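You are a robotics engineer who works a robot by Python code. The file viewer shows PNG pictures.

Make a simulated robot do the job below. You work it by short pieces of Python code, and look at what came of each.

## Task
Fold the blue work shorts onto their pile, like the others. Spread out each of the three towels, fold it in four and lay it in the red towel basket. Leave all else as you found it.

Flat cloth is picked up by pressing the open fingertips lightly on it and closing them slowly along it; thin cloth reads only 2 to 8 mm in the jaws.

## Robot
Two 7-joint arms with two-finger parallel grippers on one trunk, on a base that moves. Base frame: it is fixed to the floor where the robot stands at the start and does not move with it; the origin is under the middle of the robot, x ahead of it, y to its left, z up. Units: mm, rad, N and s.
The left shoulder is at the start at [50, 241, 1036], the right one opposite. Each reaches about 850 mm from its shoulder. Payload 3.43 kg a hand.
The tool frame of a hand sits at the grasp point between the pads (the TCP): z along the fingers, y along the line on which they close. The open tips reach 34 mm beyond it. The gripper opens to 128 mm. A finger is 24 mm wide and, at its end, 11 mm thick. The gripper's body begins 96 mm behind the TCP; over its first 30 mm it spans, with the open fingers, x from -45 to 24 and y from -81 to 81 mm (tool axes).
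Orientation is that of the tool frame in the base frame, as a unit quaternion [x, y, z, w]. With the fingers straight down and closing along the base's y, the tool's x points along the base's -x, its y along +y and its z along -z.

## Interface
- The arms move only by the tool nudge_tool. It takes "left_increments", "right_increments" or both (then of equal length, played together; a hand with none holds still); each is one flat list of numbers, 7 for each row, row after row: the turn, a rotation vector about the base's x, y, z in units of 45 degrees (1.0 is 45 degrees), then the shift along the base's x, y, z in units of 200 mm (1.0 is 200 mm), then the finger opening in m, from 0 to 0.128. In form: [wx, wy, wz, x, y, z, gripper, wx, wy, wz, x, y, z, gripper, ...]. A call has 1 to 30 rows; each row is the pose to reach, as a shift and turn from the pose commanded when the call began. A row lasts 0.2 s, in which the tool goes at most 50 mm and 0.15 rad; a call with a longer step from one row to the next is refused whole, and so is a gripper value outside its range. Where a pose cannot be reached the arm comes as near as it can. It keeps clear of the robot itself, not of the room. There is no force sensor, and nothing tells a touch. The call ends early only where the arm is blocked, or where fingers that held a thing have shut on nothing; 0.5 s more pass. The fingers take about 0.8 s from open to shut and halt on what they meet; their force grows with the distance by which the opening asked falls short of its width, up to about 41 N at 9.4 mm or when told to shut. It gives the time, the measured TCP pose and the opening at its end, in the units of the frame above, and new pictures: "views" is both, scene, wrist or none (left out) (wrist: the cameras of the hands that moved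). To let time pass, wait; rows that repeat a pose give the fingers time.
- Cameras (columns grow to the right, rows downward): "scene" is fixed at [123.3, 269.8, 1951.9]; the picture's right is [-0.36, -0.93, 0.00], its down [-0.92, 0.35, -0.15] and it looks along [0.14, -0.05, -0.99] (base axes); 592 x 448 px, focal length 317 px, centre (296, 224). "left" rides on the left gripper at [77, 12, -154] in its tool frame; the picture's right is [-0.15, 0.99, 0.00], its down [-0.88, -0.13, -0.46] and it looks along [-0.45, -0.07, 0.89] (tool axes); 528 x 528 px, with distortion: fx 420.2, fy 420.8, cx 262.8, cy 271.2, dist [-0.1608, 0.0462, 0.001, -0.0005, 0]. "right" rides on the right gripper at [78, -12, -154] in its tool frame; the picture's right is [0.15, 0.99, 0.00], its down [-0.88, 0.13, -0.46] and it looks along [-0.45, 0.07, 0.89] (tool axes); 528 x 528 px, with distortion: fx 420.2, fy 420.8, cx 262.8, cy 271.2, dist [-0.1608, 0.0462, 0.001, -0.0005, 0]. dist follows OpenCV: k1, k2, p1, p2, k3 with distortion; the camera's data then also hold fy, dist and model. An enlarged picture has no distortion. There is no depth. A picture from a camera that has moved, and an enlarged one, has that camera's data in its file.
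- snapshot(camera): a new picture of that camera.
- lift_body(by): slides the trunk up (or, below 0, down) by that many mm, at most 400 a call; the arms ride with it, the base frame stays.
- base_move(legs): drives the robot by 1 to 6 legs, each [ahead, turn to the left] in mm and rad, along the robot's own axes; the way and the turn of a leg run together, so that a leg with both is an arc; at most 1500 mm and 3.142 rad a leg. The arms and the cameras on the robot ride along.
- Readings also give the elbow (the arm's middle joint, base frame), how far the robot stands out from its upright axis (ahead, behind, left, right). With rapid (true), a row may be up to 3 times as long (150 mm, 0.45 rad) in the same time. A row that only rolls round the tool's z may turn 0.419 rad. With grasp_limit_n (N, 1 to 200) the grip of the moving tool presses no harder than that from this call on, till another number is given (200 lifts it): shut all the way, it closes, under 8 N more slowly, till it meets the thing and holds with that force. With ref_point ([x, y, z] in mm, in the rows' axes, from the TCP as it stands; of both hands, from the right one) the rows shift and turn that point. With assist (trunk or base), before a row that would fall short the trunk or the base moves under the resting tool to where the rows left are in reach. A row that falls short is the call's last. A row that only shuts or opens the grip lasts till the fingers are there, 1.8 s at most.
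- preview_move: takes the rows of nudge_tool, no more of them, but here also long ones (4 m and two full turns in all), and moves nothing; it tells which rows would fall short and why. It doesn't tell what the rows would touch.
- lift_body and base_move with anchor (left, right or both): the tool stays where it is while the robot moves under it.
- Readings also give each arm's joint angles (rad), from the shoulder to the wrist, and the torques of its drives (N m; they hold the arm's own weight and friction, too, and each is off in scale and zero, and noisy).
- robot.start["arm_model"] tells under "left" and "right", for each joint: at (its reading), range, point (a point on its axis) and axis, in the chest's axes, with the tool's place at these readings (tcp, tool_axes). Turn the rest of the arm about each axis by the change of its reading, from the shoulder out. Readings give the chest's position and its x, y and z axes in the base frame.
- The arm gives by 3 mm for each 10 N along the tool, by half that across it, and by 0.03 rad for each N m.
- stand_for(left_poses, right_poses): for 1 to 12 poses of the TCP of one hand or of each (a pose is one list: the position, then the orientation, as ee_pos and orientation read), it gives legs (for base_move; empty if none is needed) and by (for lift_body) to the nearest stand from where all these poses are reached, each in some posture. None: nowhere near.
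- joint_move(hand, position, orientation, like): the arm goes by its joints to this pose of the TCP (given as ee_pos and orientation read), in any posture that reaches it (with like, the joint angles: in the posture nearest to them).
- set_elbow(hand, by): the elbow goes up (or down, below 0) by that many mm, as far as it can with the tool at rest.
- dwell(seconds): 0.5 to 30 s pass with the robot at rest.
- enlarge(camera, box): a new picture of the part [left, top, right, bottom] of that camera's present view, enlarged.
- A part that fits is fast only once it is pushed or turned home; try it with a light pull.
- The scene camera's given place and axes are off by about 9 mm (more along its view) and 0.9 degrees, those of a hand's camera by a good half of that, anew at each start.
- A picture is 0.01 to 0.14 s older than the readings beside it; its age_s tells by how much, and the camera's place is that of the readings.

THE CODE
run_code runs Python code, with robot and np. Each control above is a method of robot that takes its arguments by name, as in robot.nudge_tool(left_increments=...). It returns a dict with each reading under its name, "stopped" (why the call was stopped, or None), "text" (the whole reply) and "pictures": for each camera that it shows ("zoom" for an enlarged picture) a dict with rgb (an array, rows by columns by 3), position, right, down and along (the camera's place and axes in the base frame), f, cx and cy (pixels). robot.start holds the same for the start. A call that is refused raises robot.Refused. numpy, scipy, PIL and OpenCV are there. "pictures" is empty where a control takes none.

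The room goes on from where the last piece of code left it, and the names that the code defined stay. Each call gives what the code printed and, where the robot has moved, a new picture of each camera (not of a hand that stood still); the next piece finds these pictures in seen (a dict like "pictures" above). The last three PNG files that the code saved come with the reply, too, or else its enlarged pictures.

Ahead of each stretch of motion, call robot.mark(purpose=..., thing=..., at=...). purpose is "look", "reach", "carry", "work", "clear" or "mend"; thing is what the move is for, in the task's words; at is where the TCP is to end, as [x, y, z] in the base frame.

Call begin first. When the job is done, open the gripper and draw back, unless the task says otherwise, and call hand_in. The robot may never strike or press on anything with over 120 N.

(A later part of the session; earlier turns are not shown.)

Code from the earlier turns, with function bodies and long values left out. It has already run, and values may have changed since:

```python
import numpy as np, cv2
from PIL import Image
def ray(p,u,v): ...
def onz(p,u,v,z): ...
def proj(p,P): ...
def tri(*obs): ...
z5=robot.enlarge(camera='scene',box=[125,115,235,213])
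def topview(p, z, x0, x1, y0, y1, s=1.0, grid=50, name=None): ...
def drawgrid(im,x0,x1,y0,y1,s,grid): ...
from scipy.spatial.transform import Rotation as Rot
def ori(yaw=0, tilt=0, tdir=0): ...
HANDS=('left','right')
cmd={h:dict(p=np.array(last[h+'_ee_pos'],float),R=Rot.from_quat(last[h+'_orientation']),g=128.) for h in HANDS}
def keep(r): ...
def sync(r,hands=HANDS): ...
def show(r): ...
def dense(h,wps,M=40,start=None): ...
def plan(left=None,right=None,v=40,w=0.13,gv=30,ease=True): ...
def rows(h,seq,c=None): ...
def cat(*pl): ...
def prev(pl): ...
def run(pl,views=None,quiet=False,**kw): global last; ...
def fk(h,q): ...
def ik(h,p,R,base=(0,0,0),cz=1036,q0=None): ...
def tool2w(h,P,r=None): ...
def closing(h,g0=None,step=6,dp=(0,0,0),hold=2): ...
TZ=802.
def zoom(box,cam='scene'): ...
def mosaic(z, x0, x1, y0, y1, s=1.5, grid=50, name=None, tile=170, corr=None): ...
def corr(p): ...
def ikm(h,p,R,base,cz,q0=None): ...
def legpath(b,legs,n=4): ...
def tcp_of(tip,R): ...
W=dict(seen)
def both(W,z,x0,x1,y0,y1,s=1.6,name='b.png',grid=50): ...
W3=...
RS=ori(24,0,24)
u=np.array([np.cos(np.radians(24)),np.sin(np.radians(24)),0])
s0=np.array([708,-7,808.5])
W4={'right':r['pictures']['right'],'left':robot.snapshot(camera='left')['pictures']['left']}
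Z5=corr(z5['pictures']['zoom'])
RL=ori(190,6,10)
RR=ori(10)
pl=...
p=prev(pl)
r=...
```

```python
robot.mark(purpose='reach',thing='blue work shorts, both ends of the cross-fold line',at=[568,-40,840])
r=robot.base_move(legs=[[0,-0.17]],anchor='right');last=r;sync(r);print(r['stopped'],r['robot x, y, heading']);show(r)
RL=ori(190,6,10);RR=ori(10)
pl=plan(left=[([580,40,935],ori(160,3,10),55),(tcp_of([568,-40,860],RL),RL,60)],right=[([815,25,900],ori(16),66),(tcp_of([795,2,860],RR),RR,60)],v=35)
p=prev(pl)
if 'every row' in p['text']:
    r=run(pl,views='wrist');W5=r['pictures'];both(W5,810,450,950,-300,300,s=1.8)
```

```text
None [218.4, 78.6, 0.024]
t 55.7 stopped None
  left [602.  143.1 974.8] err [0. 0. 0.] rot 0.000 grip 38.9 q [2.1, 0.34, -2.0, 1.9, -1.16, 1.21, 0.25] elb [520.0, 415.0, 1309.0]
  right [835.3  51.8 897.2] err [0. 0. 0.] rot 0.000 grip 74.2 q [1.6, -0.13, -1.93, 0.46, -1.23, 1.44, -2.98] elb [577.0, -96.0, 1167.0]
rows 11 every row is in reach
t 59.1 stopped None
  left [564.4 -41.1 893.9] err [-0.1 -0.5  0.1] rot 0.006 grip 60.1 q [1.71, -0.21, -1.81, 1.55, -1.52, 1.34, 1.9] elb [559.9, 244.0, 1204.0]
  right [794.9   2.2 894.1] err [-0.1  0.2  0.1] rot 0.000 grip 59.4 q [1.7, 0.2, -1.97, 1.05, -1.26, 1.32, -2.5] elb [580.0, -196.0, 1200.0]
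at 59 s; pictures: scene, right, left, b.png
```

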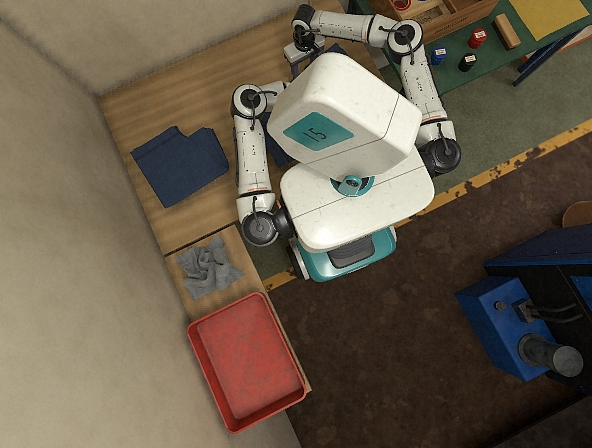

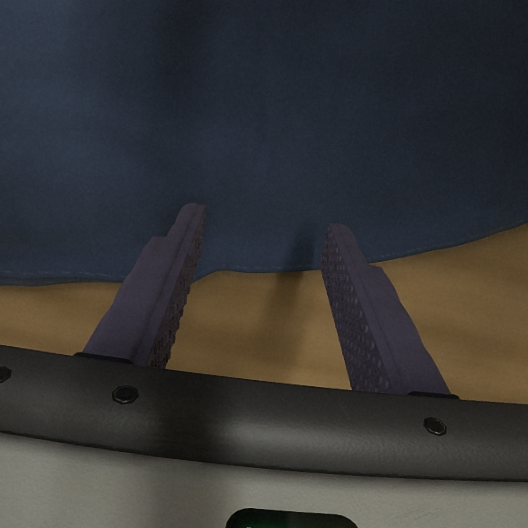

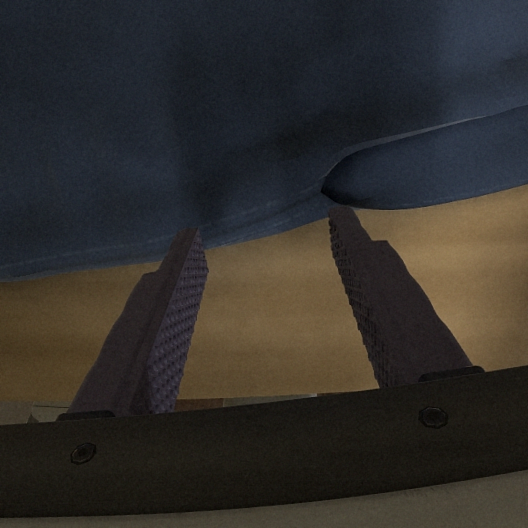

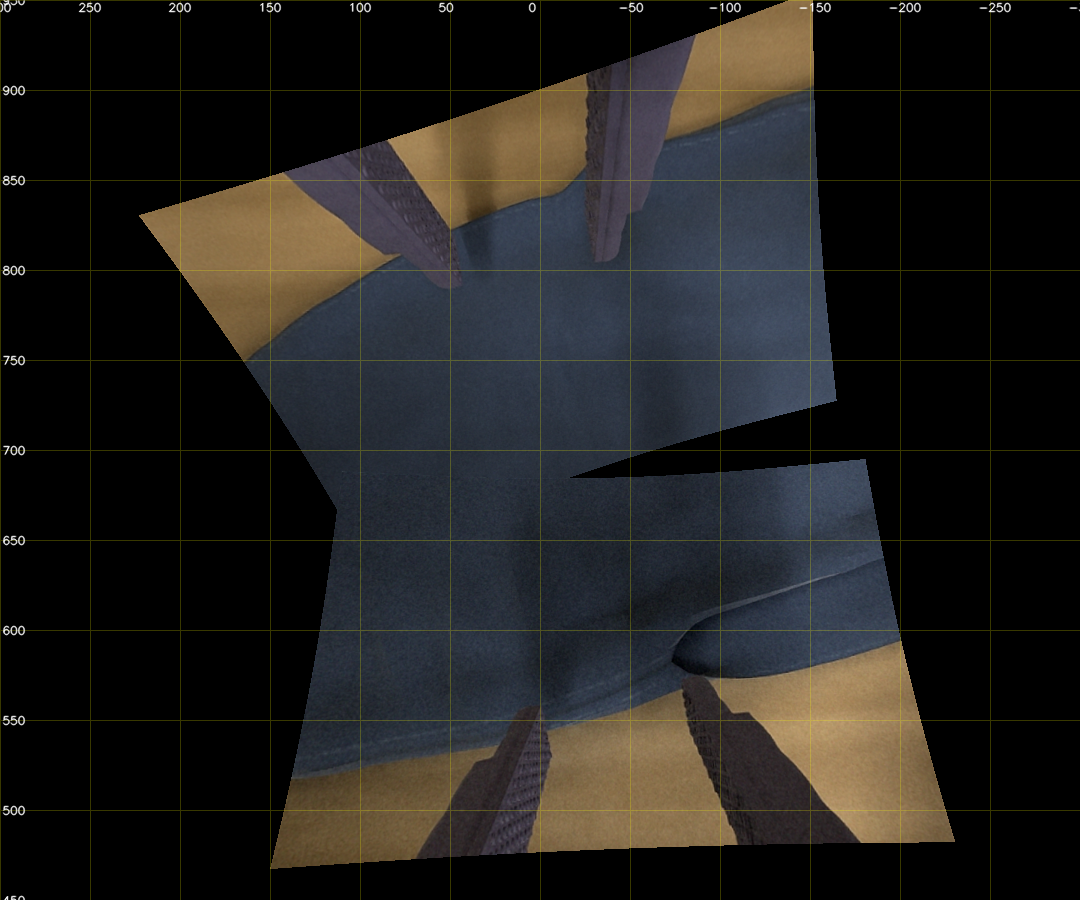

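```python
RL=ori(190,10,10)
pl=plan(left=[(tcp_of([615,-38,835],RL),RL,80),(tcp_of([622,-36,806.5],RL),RL,80)],right=[([815,5,900],None,None),([818,6,900],None,None)],v=22)
p=prev(pl)
if 'every row' in p['text']:
    robot.mark(purpose='mend',thing='blue work shorts, slide the top leg into line',at=[590,-41,840])
    r=run(pl,views='wrist')
```

```text
rows 5 every row is in reach
t 60.6 stopped None
  left [616.5 -37.7 841. ] err [ 0.3 -0.7  1. ] rot 0.002 grip 80.2 q [1.62, -0.23, -1.93, 1.41, -1.64, 1.25, 1.82] elb [560.0, 239.0, 1175.0]
  right [817.7   6.2 900.3] err [-0.3  0.2  0.3] rot 0.002 grip 59.4 q [1.68, 0.12, -1.96, 0.86, -1.24, 1.36, -2.6] elb [583.0, -172.0, 1192.0]
at 61 s; pictures: scene, right, left
```

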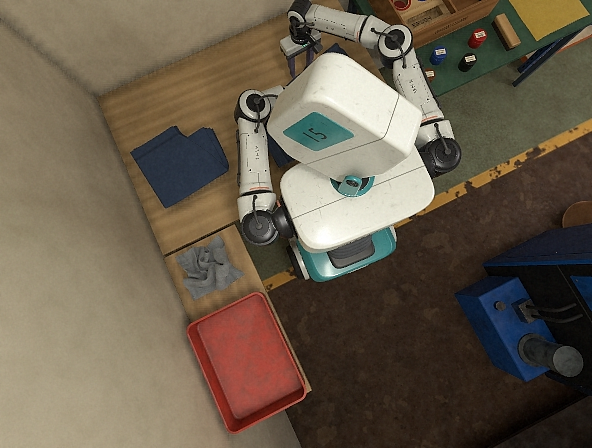

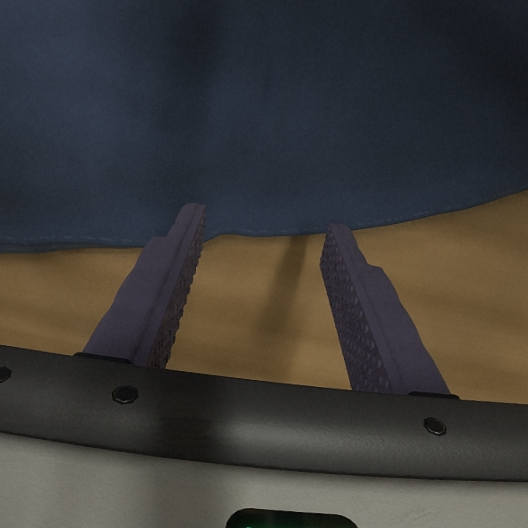

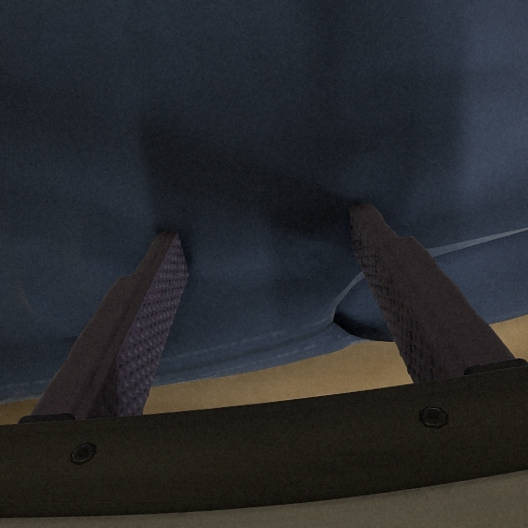

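```python
u=np.array([np.cos(np.radians(10)),np.sin(np.radians(10)),0])
pl=plan(left=[(cmd['left']['p']-28*u+[0,0,.3],None,None)],v=8)
r=run(pl,views='wrist')
W6={'right':robot.snapshot(camera='right')['pictures']['right'],'left':r['pictures']['left']};both(W6,808,450,950,-300,300,s=1.8);
```

```text
t 61.9 stopped None
  left [589.8 -42.1 840.7] err [ 1.2 -0.2  0.4] rot 0.003 grip 79.9 q [1.63, -0.25, -1.93, 1.48, -1.65, 1.26, 1.91] elb [559.0, 233.0, 1177.0]
  right [818.    6.  900.3] err [-0.   0.   0.3] rot 0.002 grip 59.4 q [1.68, 0.12, -1.96, 0.86, -1.24, 1.36, -2.6] elb [583.0, -172.0, 1192.0]
at 62 s; pictures: scene, left, b.png
```

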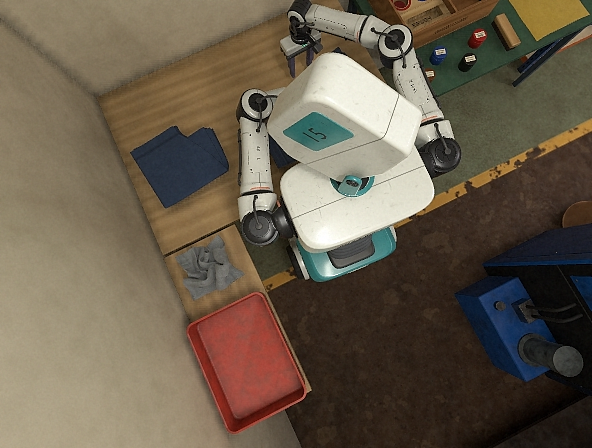

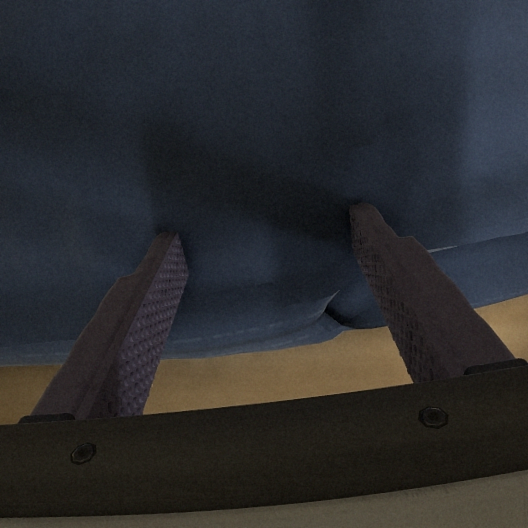

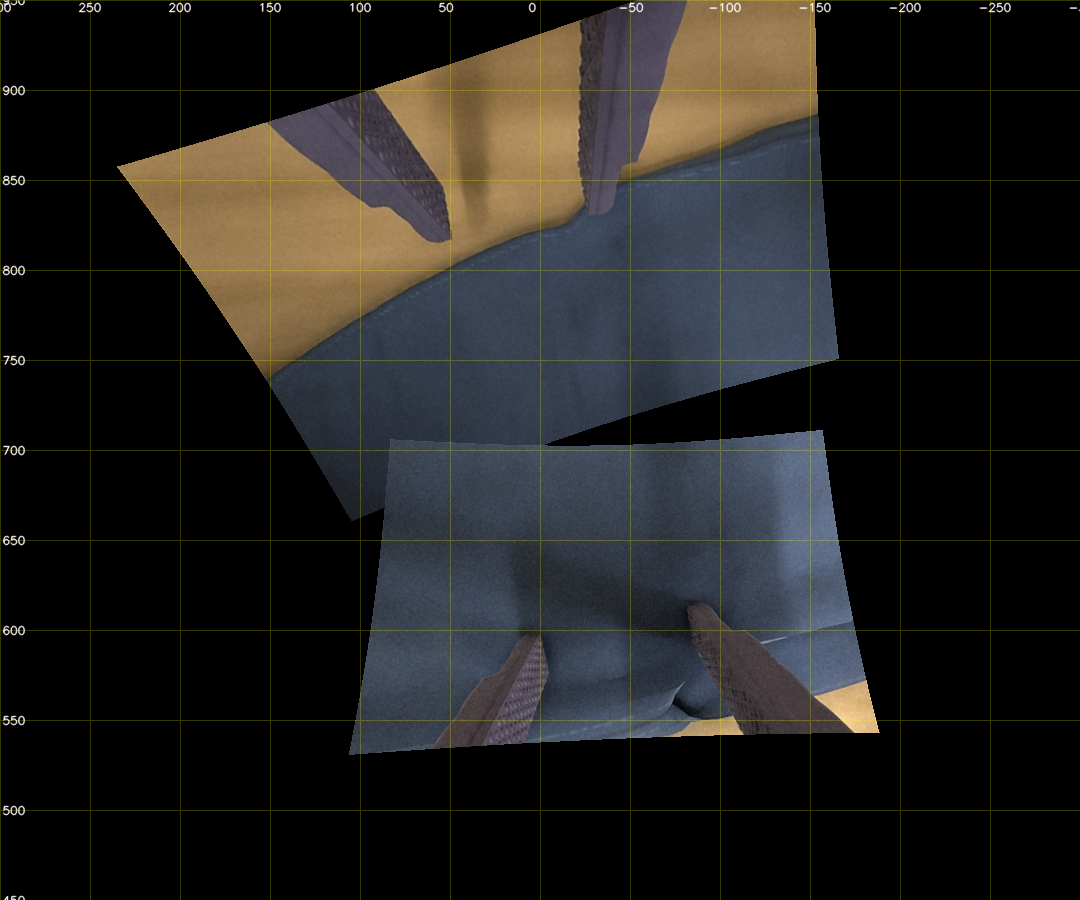

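```python
RR=ori(10,6,190)
pl=plan(left=[(None,None,80),(cmd['left']['p']+[0,0,-1.8],None,80)],right=[(tcp_of([776,-8,830],RR),RR,76),(tcp_of([772,-10,803.8],RR),RR,76)],v=22)
p=prev(pl)
if 'every row' in p['text']:
    robot.mark(purpose='reach',thing='blue work shorts, both ends of the cross-fold line',at=[775,-9,838])
    r=run(pl,views='wrist')
```

```text
rows 5 every row is in reach
t 63.2 stopped None
  left [588.8 -42.  840.3] err [ 0.2 -0.1  1.8] rot 0.001 grip 79.9 q [1.63, -0.25, -1.93, 1.48, -1.65, 1.26, 1.91] elb [559.0, 233.0, 1177.0]
  right [775.7  -9.3 839.4] err [0.2 0.1 1.8] rot 0.002 grip 74.6 q [1.59, 0.18, -1.98, 0.98, -1.26, 1.33, -2.56] elb [582.0, -191.0, 1165.0]
at 63 s; pictures: scene, right
```

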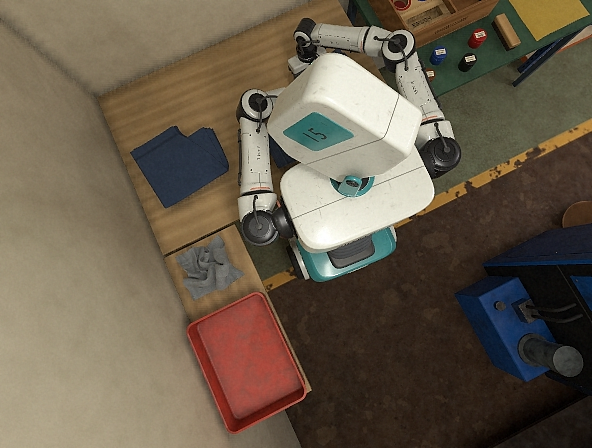

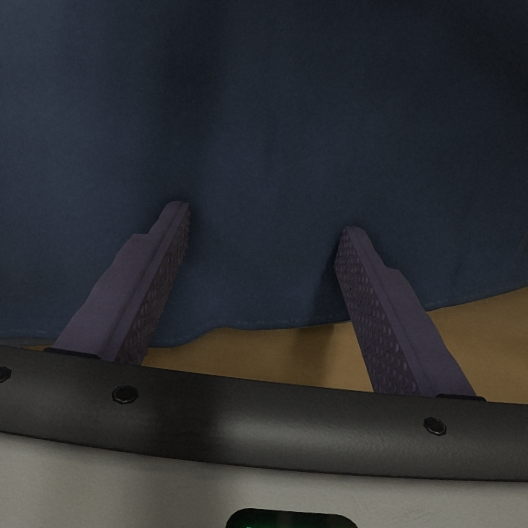

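```python
def closing2(n=6,hands=HANDS,dp=None):
    out={}
    for h in hands:
        c=cmd[h];gs=list(np.linspace(c['g'],16,n+1)[1:])+[0]
        d=np.zeros(3) if dp is None else np.array(dp[h],float)
        out[h]=[(c['p']+d*min(1,(i+1)/n),c['R'],g) for i,g in enumerate(gs)]
    return out
r=run(closing2(6))
robot.mark(purpose='work',thing='blue work shorts, lift at the cross-fold line',at=[589,-42,900])
pl=plan(left=[(cmd['left']['p']+[0,0,65],None,None)],right=[(cmd['right']['p']+[0,0,65],None,None)],v=22)
r=run(pl,views='wrist')
```

```text
t 67.0 stopped None
  left [588.6 -42.4 840.6] err [-0.  -0.5  2.1] rot 0.005 grip 12.2 q [1.63, -0.26, -1.93, 1.47, -1.65, 1.27, 1.9] elb [558.0, 232.0, 1176.0]
  right [774.3  -8.8 841.1] err [-1.2  0.6  3.5] rot 0.006 grip 10.2 q [1.59, 0.18, -1.98, 0.97, -1.25, 1.34, -2.56] elb [582.0, -191.0, 1165.0]
t 68.2 stopped None
  left [589.1 -41.7 903.5] err [0.5 0.2 0. ] rot 0.006 grip 11.9 q [1.74, -0.22, -1.81, 1.52, -1.56, 1.36, 1.88] elb [558.0, 241.0, 1210.0]
  right [775.5  -9.9 902.2] err [ 0.  -0.5 -0.4] rot 0.006 grip 9.2 q [1.71, 0.2, -1.97, 1.03, -1.19, 1.43, -2.55] elb [580.0, -198.0, 1201.0]
at 68 s; pictures: scene, right, left
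```

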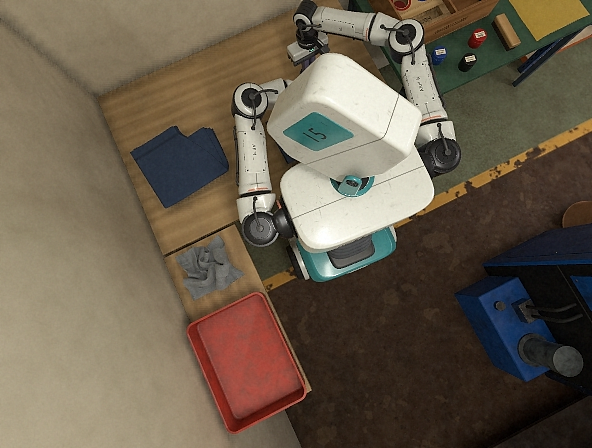

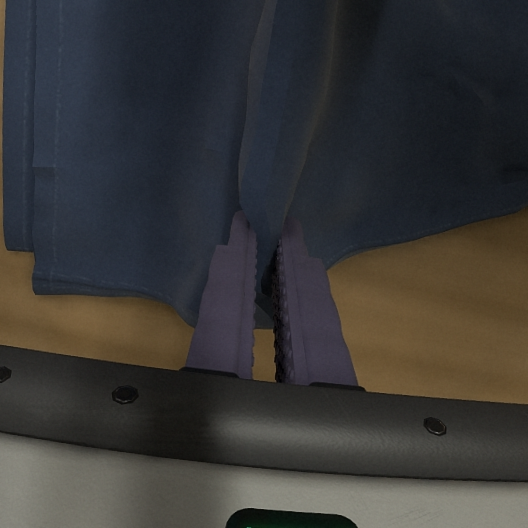

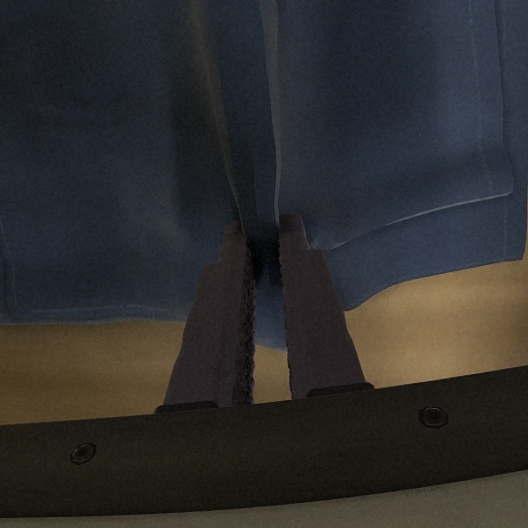

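```python
def tip(h): return cmd[h]['p']+cmd[h]['R'].apply([0,0,34])
C0=(tip('left')+tip('right'))/2
OFF={h:(tip(h)-C0,cmd[h]['R']) for h in HANDS}
d=tip('right')-tip('left');ang0=np.degrees(np.arctan2(d[1],d[0]));print(C0,d,ang0)
def pair(C,psi,tau):
    # psi: turn about z from the grasp; tau: fingers lean toward the waist side
    Rz=Rot.from_euler('z',psi,degrees=True);td=np.radians(ang0+90+psi)
    T=Rot.from_rotvec(np.array([np.sin(td),-np.cos(td),0])*np.radians(tau))*Rz
    return {h:(tcp_of(np.array(C,float)+T.apply(OFF[h][0]),T*OFF[h][1]),T*OFF[h][1],None) for h in HANDS}
def pplan(L,**k):
    Q=[pair(*x) for x in L];return plan(left=[q['left'] for q in Q],right=[q['right'] for q in Q],**k)
A=np.array([np.cos(np.radians(12.5)),np.sin(np.radians(12.5)),0]);B=np.array([-A[1],A[0],0]);NL=np.array([511,650,822.])
PSI=12.5-90-ang0
def onpile(a,h): return NL+A*a-B*146+[0,0,h]
sweep=[(onpile(262,235),PSI,42),(onpile(195,165),PSI,42),(onpile(115,105),PSI,44),(onpile(33,18),PSI,48)]
for hd in (36,42,48):
  for cz in (1167,1225):
    print('heading',hd,cz)
    for x in sweep:
        q=pair(*x);print('  ',*[(np.round(v[0],2).tolist(),round(v[1],1)) for v in [ikm(h,q[h][0],q[h][1],(218,78,hd),cz,[1.9,.5,-1.9,1.,-1.4,.9,-1.]) for h in HANDS]])
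```

```text
[683.2 -25.4 869.4] [177.6  30.9  -1.2] 9.859419998386935
heading 36 1167
   ([1.73, 0.24, -1.62, 0.47, -1.15, 1.03, -1.9], 0.0) ([1.99, -0.08, -2.07, 0.93, -1.63, 1.17, -0.15], 0.0)
   ([1.7, 0.61, -1.75, 1.13, -1.28, 0.78, -1.61], 0.0) ([1.95, -0.05, -2.06, 1.26, -1.82, 1.2, 0.19], 0.0)
   ([1.7, 0.89, -1.92, 1.55, -1.46, 0.55, -1.42], 0.0) ([1.84, -0.1, -2.03, 1.48, -2.02, 1.35, 0.5], 0.0)
   ([1.54, 1.11, -2.02, 1.8, -1.93, 0.27, -1.14], 0.0) ([1.59, -0.25, -2.07, 1.53, -2.25, 1.54, 0.76], 0.0)
heading 36 1225
   ([1.64, 0.29, -1.63, 0.56, -1.17, 0.92, -1.88], 0.0) ([1.9, -0.07, -2.1, 0.98, -1.73, 1.11, -0.05], 0.0)
   ([1.6, 0.61, -1.77, 1.12, -1.3, 0.68, -1.63], 0.0) ([1.82, -0.05, -2.07, 1.25, -1.95, 1.18, 0.27], 0.0)
   ([1.6, 0.85, -1.95, 1.51, -1.5, 0.43, -1.43], 0.0) ([1.69, -0.11, -2.05, 1.43, -2.16, 1.34, 0.54], 0.0)
   ([1.29, 1.06, -1.88, 1.69, -2.07, 0.2, -1.1], 0.0) ([1.43, -0.27, -2.13, 1.42, -2.38, 1.51, 0.77], 0.0)
heading 42 1167
   ([1.7, -0.04, -1.54, 0.13, -1.13, 1.05, -2.06], 11.5) ([2.03, 0.1, -2.09, 1.12, -1.69, 1.2, -0.05], 0.0)
   ([1.65, 0.41, -1.69, 0.94, -1.24, 0.83, -1.71], 0.0) ([1.96, 0.11, -2.07, 1.4, -1.86, 1.25, 0.27], 0.0)
   ([1.64, 0.71, -1.84, 1.43, -1.4, 0.58, -1.51], 0.0) ([1.85, 0.04, -2.03, 1.6, -2.04, 1.41, 0.57], 0.0)
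   ([1.56, 0.93, -2.04, 1.7, -1.77, 0.25, -1.26], 0.0) ([1.59, -0.14, -2.07, 1.62, -2.26, 1.6, 0.83], 0.0)
heading 42 1225
   ([1.61, -0.04, -1.52, 0.13, -1.14, 0.99, -2.11], 7.9) ([1.93, 0.1, -2.1, 1.16, -1.8, 1.15, 0.06], 0.0)
   ([1.55, 0.41, -1.7, 0.93, -1.25, 0.74, -1.75], 0.0) ([1.83, 0.1, -2.07, 1.39, -2.0, 1.24, 0.34], 0.0)
   ([1.54, 0.68, -1.86, 1.38, -1.42, 0.48, -1.54], 0.0) ([1.69, 0.03, -2.05, 1.55, -2.18, 1.41, 0.61], 0.0)
   ([1.39, 0.87, -2.0, 1.59, -1.87, 0.17, -1.24], 0.0) ([1.43, -0.15, -2.12, 1.51, -2.39, 1.57, 0.83], 0.0)
heading 48 1167
   ([1.69, -0.15, -1.47, 0.13, -1.2, 0.98, -2.06], 29.4) ([2.07, 0.26, -2.1, 1.28, -1.74, 1.24, 0.04], 0.0)
   ([1.62, 0.18, -1.62, 0.7, -1.19, 0.89, -1.86], 0.0) ([1.98, 0.26, -2.07, 1.53, -1.91, 1.31, 0.34], 0.0)
   ([1.59, 0.54, -1.77, 1.28, -1.34, 0.62, -1.61], 0.0) ([1.85, 0.17, -2.04, 1.71, -2.06, 1.46, 0.63], 0.0)
   ([1.52, 0.76, -1.98, 1.59, -1.59, 0.28, -1.45], 0.0) ([1.59, -0.03, -2.07, 1.72, -2.26, 1.65, 0.89], 0.0)
heading 48 1225
   ([1.59, -0.15, -1.41, 0.13, -1.26, 0.92, -2.1], 26.3) ([1.96, 0.28, -2.1, 1.32, -1.86, 1.21, 0.14], 0.0)
   ([1.52, 0.18, -1.63, 0.68, -1.2, 0.81, -1.9], 0.0) ([1.84, 0.26, -2.07, 1.52, -2.04, 1.3, 0.41], 0.0)
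   ([1.48, 0.51, -1.78, 1.23, -1.36, 0.54, -1.66], 0.0) ([1.69, 0.16, -2.05, 1.66, -2.21, 1.47, 0.67], 0.0)
   ([1.38, 0.71, -1.97, 1.47, -1.56, 0.19, -1.55], 0.0) ([1.43, -0.04, -2.11, 1.61, -2.39, 1.63, 0.89], 0.0)
at 68 s; pictures: none, as the robot has not moved
```

```python
pl=pplan([([690,-15,1000],0,0),([705,15,1085],-35,8),([745,90,1110],PSI-35.6,28)],v=32,w=0.11)
p=prev(pl)
if 'every row' in p['text']:
    robot.mark(purpose='carry',thing='folded blue work shorts to their pile',at=[540,600,865])
    r=run(pl,views='both')
```

```text
rows 26 every row is in reach
t 74.0 stopped None
  left [ 768.   184.  1140.1] err [ 0.1 -0.6  0. ] rot 0.004 grip 9.2 q [1.78, 0.6, -1.3, 1.56, -1.5, 1.45, -1.04] elb [516.0, 486.0, 1229.0]
  right [ 694.2   10.2 1139.1] err [ 0.3  0.2 -0.2] rot 0.004 grip 8.6 q [2.54, 0.3, -2.09, 1.82, -1.21, 1.23, 0.12] elb [453.0, -233.0, 1409.0]
at 74 s; pictures: scene, right, left
```

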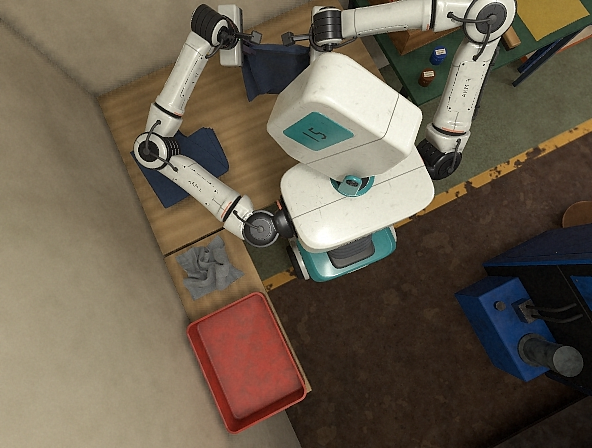

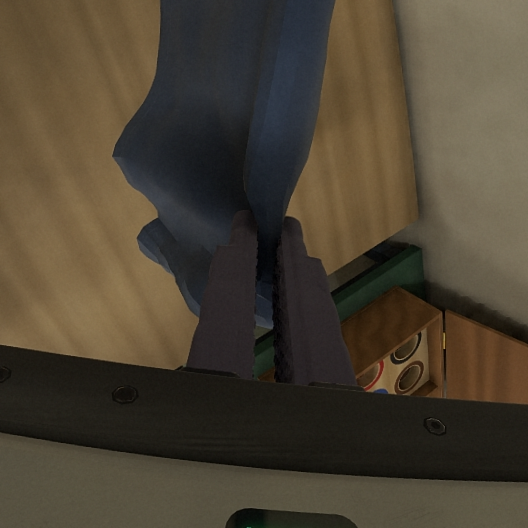

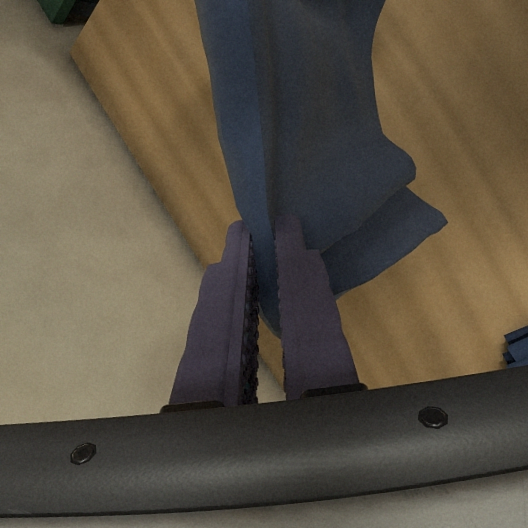

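```python
W7=dict(seen)
za=corr(zoom([215,15,335,110]))
im=np.clip(za['rgb'].astype(float)*1.8,0,255).astype(np.uint8).copy()
for h,uv,c in (('left',(415,175),(255,0,0)),('left',(447,222),(0,255,0)),('right',(113,153),(255,255,0)),('right',(138,238),(0,255,255))):
    for z in (1020,980,940,900):
        P=onz(W7[h],*uv,z);q=proj(za,P)[0];cv2.circle(im,(int(q[0]),int(q[1])),3,c,-1);print(h,uv,P)
Image.fromarray(im).save('a.png')
```

```text
left (415, 175) [ 722.3  180.8 1020. ]
left (415, 175) [730.7 182.1 980. ]
left (415, 175) [739.1 183.5 940. ]
left (415, 175) [747.5 184.8 900. ]
left (447, 222) [ 717.5  214.4 1020. ]
left (447, 222) [725.2 220.9 980. ]
left (447, 222) [732.9 227.4 940. ]
left (447, 222) [740.6 233.9 900. ]
right (113, 153) [ 667.4   51.2 1020. ]
right (113, 153) [671.9  43.6 980. ]
right (113, 153) [676.4  35.9 940. ]
right (113, 153) [681.   28.3 900. ]
right (138, 238) [ 663.3   -4.1 1020. ]
right (138, 238) [667.1 -20.4 980. ]
right (138, 238) [671.  -36.8 940. ]
right (138, 238) [674.9 -53.1 900. ]
at 77 s; pictures: a.png
```

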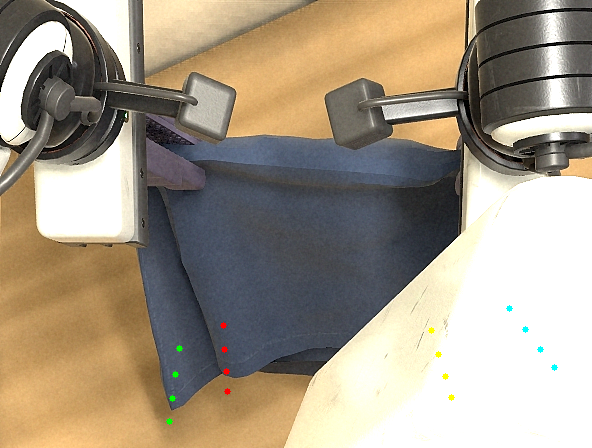

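```python
r=robot.base_move(legs=[[0,0.63]]);last=r;sync(r);print(r['stopped'],r['robot x, y, heading'],r['chest position'],r['stands out']);show(r)
```

```text
None [213.2, 77.8, 0.658] [217.1, 78.8, 1166.5] [580.0, 280.0, 470.0, 380.0]
t 81.7 stopped None
  left [ 596.9  491.4 1139.8] err [0. 0. 0.] rot 0.000 grip 9.6 q [1.78, 0.6, -1.3, 1.56, -1.5, 1.45, -1.04] elb [214.9, 585.0, 1228.0]
  right [ 641.5  306.8 1139.6] err [0. 0. 0.] rot 0.000 grip 8.9 q [2.54, 0.31, -2.09, 1.82, -1.21, 1.23, 0.11] elb [593.0, -33.0, 1409.0]
at 82 s; pictures: scene, right, left
```

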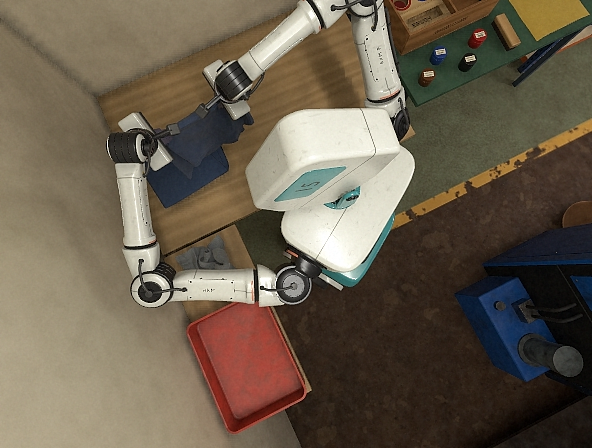

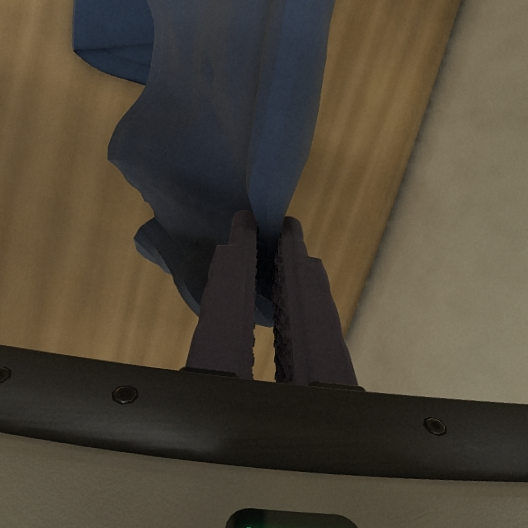

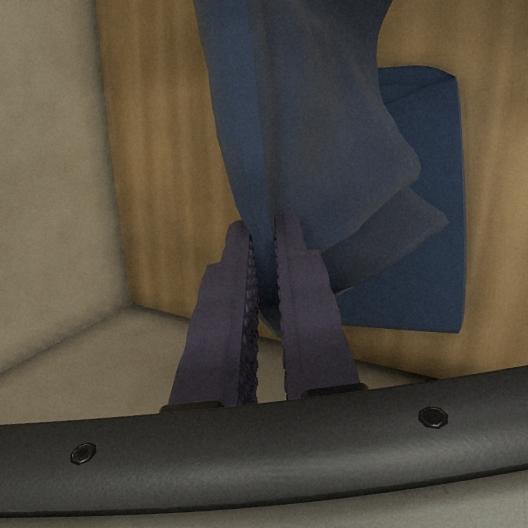

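```python
W8=dict(seen)
print('near right',tri((W8['left'],456,77),(W8['right'],74,51)))
print('near left',tri((W8['left'],461,333),(Z5,232,428)))
for zz in (815,830): print(zz,onz(W8['left'],461,333,zz),onz(W8['left'],456,77,zz),onz(W8['right'],74,51,zz))
print('wall foot',onz(W8['left'],133,303,802),onz(W8['left'],434,378,802))
sweep=[(onpile(200,275),PSI,38),(onpile(283,245),PSI,47),(onpile(280,200),PSI,47),(onpile(260,168),PSI,46),(onpile(212,157),PSI,44),(onpile(163,138),PSI,44),(onpile(98,84),PSI,46),(onpile(33,20),PSI,48)]
pl=pplan(sweep,v=25)
p=prev(pl)
```

```text
near right (array([570.9, 389.3, 811.5]), [2.7, 2.7])
near left (array([506.5, 645.5, 837.3]), [1.0, 1.0])
815 [506.1 657.9 815. ] [568.  389.1 815. ] [573.3 389.5 815. ]
830 [506.6 650.3 830. ] [566.5 390.2 830. ] [572.4 388.1 830. ]
wall foot [1037.5  788.1  802. ] [521.  736.1 802. ]
rows 27 left hand would fall short: row 11 (row 11: the arm is stretched; short by 8.0 mm and 0.017 rad; another posture of the arm reaches the last pose; with assist the robot looks for a place from which the rows are in reach)
at 85 s; pictures: scene
```

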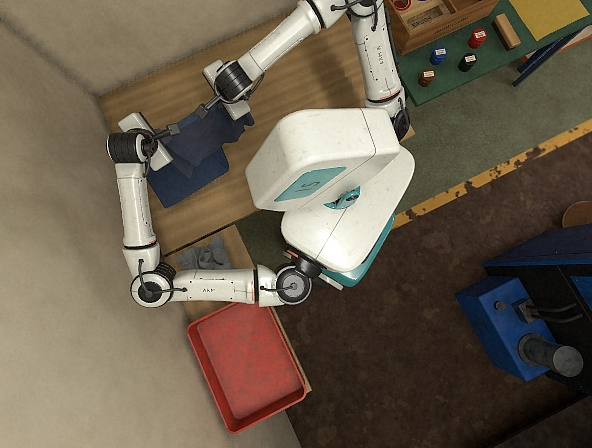

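```python
A=np.array([np.cos(np.radians(13)),np.sin(np.radians(13)),0]);B=np.array([-A[1],A[0],0]);NL=np.array([507,651,822.])
PSI=13-90-ang0
def onpile(a,h): return NL+A*a-B*144+[0,0,h]
s1=[(onpile(200,275),PSI,40),(onpile(278,245),PSI,51),(onpile(277,200),PSI,51),(onpile(258,168),PSI,49),(onpile(212,157),PSI,46),(onpile(170,142),PSI,44)]
s2=[(onpile(98,84),PSI,46),(onpile(33,20),PSI,48)]
p=prev(pplan(s1+s2,v=25))
if 'every row' in p['text']:
    r=run(pplan(s1,v=24),views='both')
    za=corr(zoom([100,80,260,220]));Image.fromarray(np.clip(za['rgb']*1.7,0,255).astype(np.uint8)).save('a.png')
```

```text
rows 26 every row is in reach
t 89.4 stopped None
  left [660.2 636.7 987.9] err [-0.2 -0.5 -0.6] rot 0.002 grip 9.6 q [1.39, 0.67, -1.3, 1.27, -1.66, 0.9, -1.53] elb [198.0, 594.0, 1126.0]
  right [703.4 452.5 987.9] err [-0.2  0.   0. ] rot 0.003 grip 8.9 q [1.96, -0.05, -2.12, 1.39, -1.87, 1.21, 0.37] elb [613.0, 122.0, 1274.0]
at 90 s; pictures: scene, right, left, a.png
```

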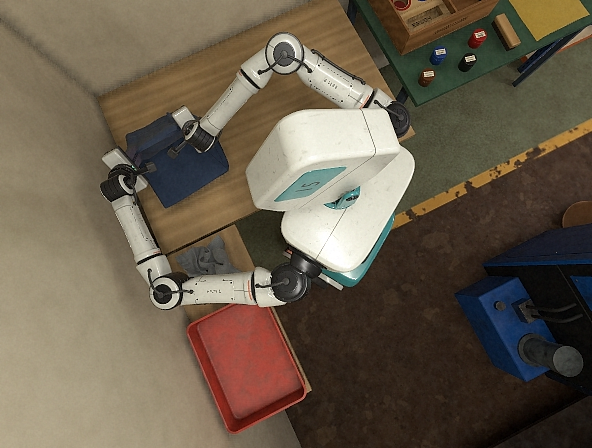

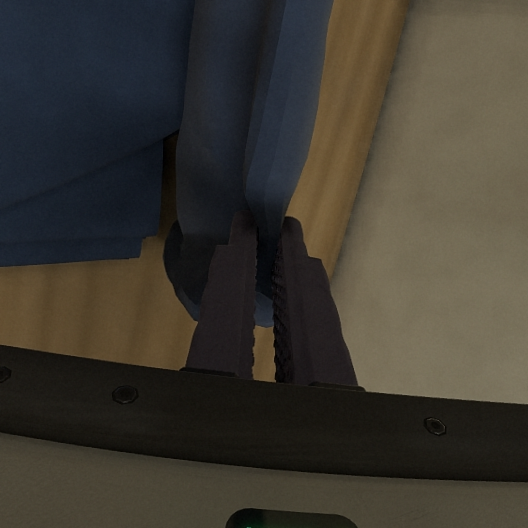

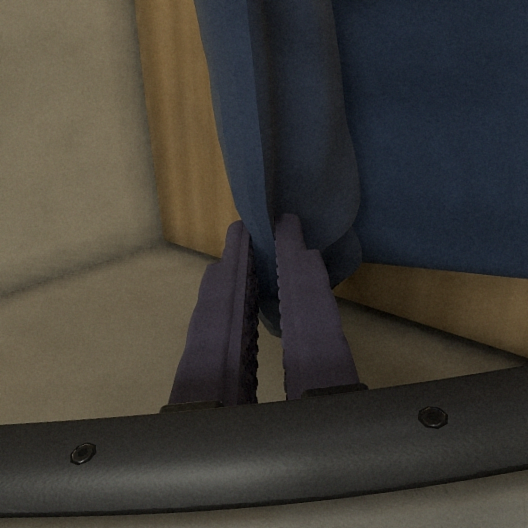

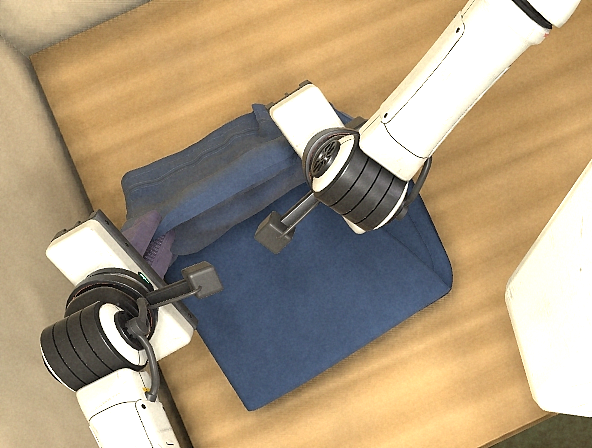

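```python
print(onz(za,124,178,835),onz(za,256,105,835))
r=run(pplan(s2,v=22),views='both')
za=corr(zoom([100,80,260,220]));Image.fromarray(np.clip(za['rgb']*1.7,0,255).astype(np.uint8)).save('a.png')
```

```text
[827.8 701.8 835. ] [858.4 529.  835. ]
t 92.2 stopped None
  left [525.1 605.2 865.9] err [-0.2 -0.8  1.1] rot 0.004 grip 9.6 q [1.04, 1.1, -1.37, 1.78, -1.9, 0.5, -1.36] elb [55.0, 596.0, 1090.0]
  right [568.7 421.3 864.3] err [0.1 0.  0.1] rot 0.001 grip 9.2 q [1.62, -0.23, -2.09, 1.56, -2.23, 1.53, 0.79] elb [585.0, 172.0, 1172.0]
at 93 s; pictures: scene, right, left, a.png
```

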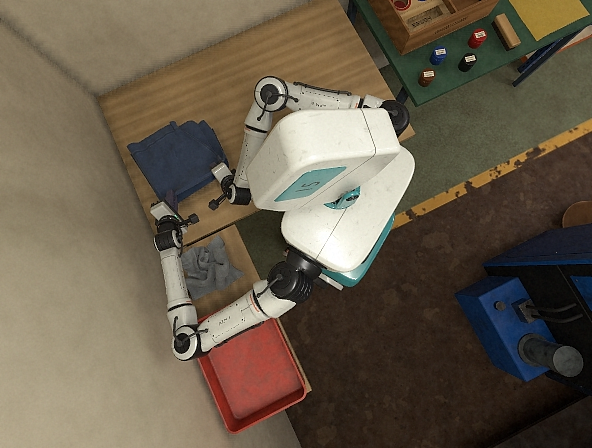

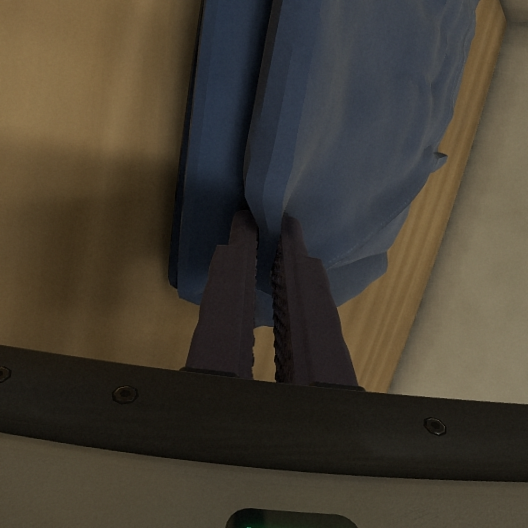

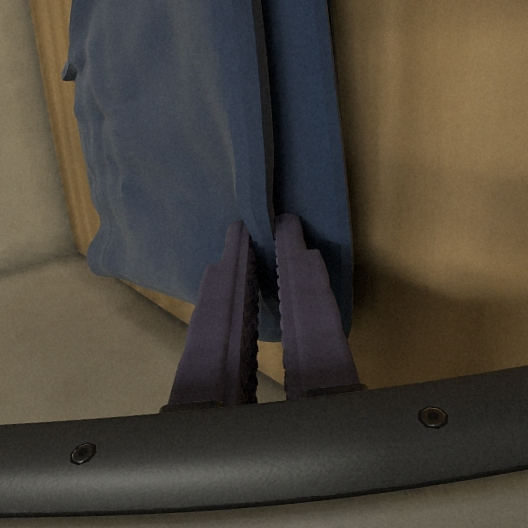

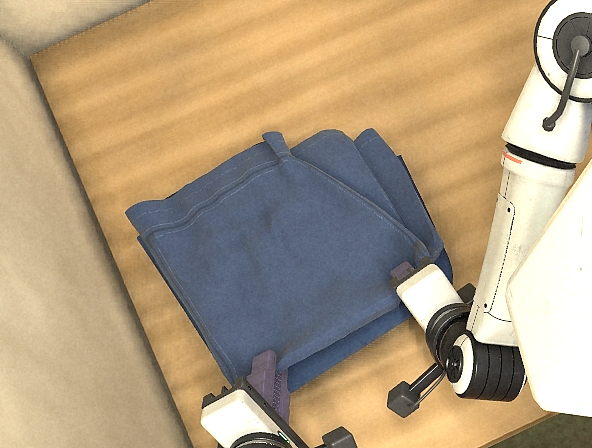

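```python
def ab(P): P=np.array(P)-NL;return np.array([P@A,P@B,P[2]+NL[2]])
print('waist L',ab(onz(za,126,212,838)),'waist R',ab(onz(za,270,131,842)),'hem',ab(onz(za,372,128,822)),ab(onz(za,335,129,825)))
print('pile far-left',ab(onz(za,137,237,822)),ab(onz(Z5,68,173,822)),ab(onz(Z5,402,55,818)),ab(onz(Z5,262,51,822)))
print('fold mid',ab(onz(za,350,340,850)),'tips',ab(tip('left')),ab(tip('right')))
zb=zoom([330,150,528,330],'left');Image.fromarray(np.clip(zoom([130,150,400,400],'left')['rgb']*1.7,0,255).astype(np.uint8)).save('a.png')
print(tri((seen['left'],66,75),(seen['right'],444,157)))
```

```text
waist L [284.1  -4.8 838. ] waist R [ 272.6 -195.6  842. ] hem [ 220.  -296.9  822. ] [ 242.1 -259.7  825. ]
pile far-left [260.4   3.6 822. ] [265.    1.9 822. ] [ 199.3 -280.3  818. ] [ 266.1 -185.4  822. ]
fold mid [   0.5 -143.6  850. ] tips [ 32.6 -53.9 842.4] [  33.4 -234.1  841.6]
(array([810.9, 530.1, 843.3]), [1.2, 1.2])
at 93 s; pictures: a.png
```

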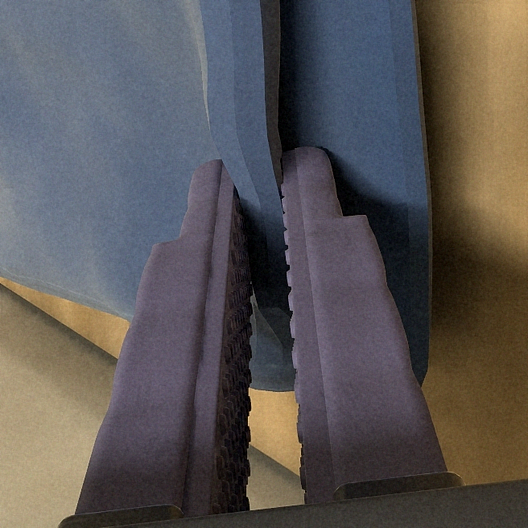

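```python
q1=pair(onpile(23,22),PSI,48);q2=pair(onpile(21,26),PSI,48);q3=pair(onpile(-28,48),PSI,46);q4=pair(onpile(-45,130),PSI,28)
pl=plan(**{h:[q1[h],(q2[h][0],q2[h][1],30),(q3[h][0],q3[h][1],34),(q4[h][0],q4[h][1],40)] for h in HANDS},v=22,gv=10)
p=prev(pl)
if 'every row' in p['text']:
    robot.mark(purpose='clear',thing='blue work shorts on their pile',at=list(q4['left'][0]))
    r=run(pl,views='both')
    za=corr(zoom([100,90,260,230]));Image.fromarray(np.clip(za['rgb']*1.7,0,255).astype(np.uint8)).save('a.png')
```

```text
rows 12 every row is in reach
t 95.5 stopped None
  left [458.  589.7 982.5] err [-0.3 -0.8  0.4] rot 0.003 grip 40.6 q [1.38, 1.18, -1.27, 1.91, -1.56, 1.19, -1.33] elb [44.0, 602.9, 1146.0]
  right [500.8 405.3 981.6] err [-0.6 -0.5  0.3] rot 0.005 grip 40.3 q [1.77, -0.11, -1.67, 1.68, -1.84, 1.64, 0.61] elb [609.0, 145.0, 1225.0]
at 96 s; pictures: scene, right, left, a.png
```

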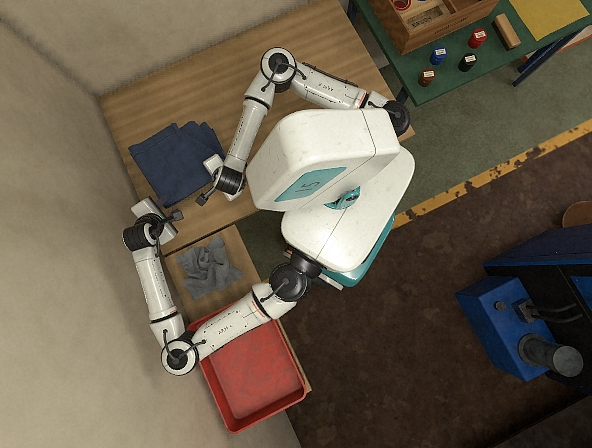

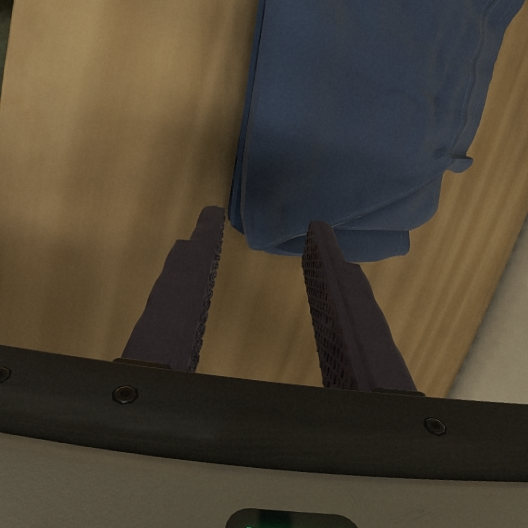

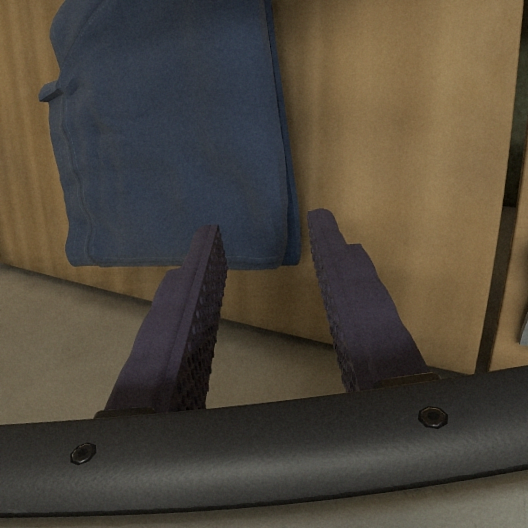

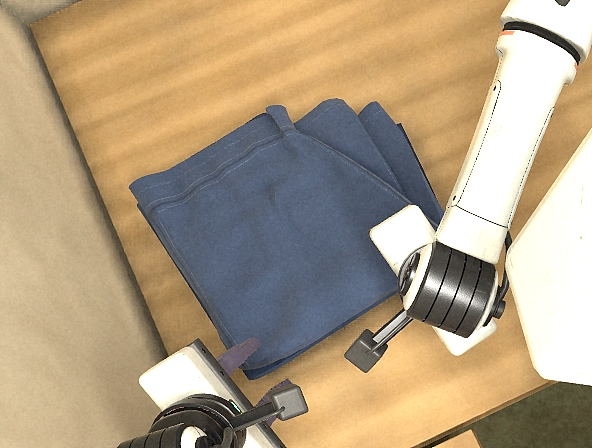

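```python
def bright(p,g=1.6): return np.clip(p['rgb'].astype(float)*g,0,255).astype(np.uint8)
m=mosaic(TZ,100,400,400,730,s=3.2,name=None,tile=60,corr=corr,grid=0)
Image.fromarray(drawgrid(np.clip(m*1.5,0,255).astype(np.uint8),100,400,400,730,3.2,50)).save('a.png')
Image.fromarray(bright(zoom([448,280,528,380],'left'))).save('b.png')
s=robot.snapshot(camera='scene')['pictures']['scene']
Image.fromarray(cv2.resize(bright(s,1.8),None,fx=2,fy=2,interpolation=cv2.INTER_CUBIC)).save('c.png')
```

```text
at 96 s; pictures: a.png, b.png, c.png
```

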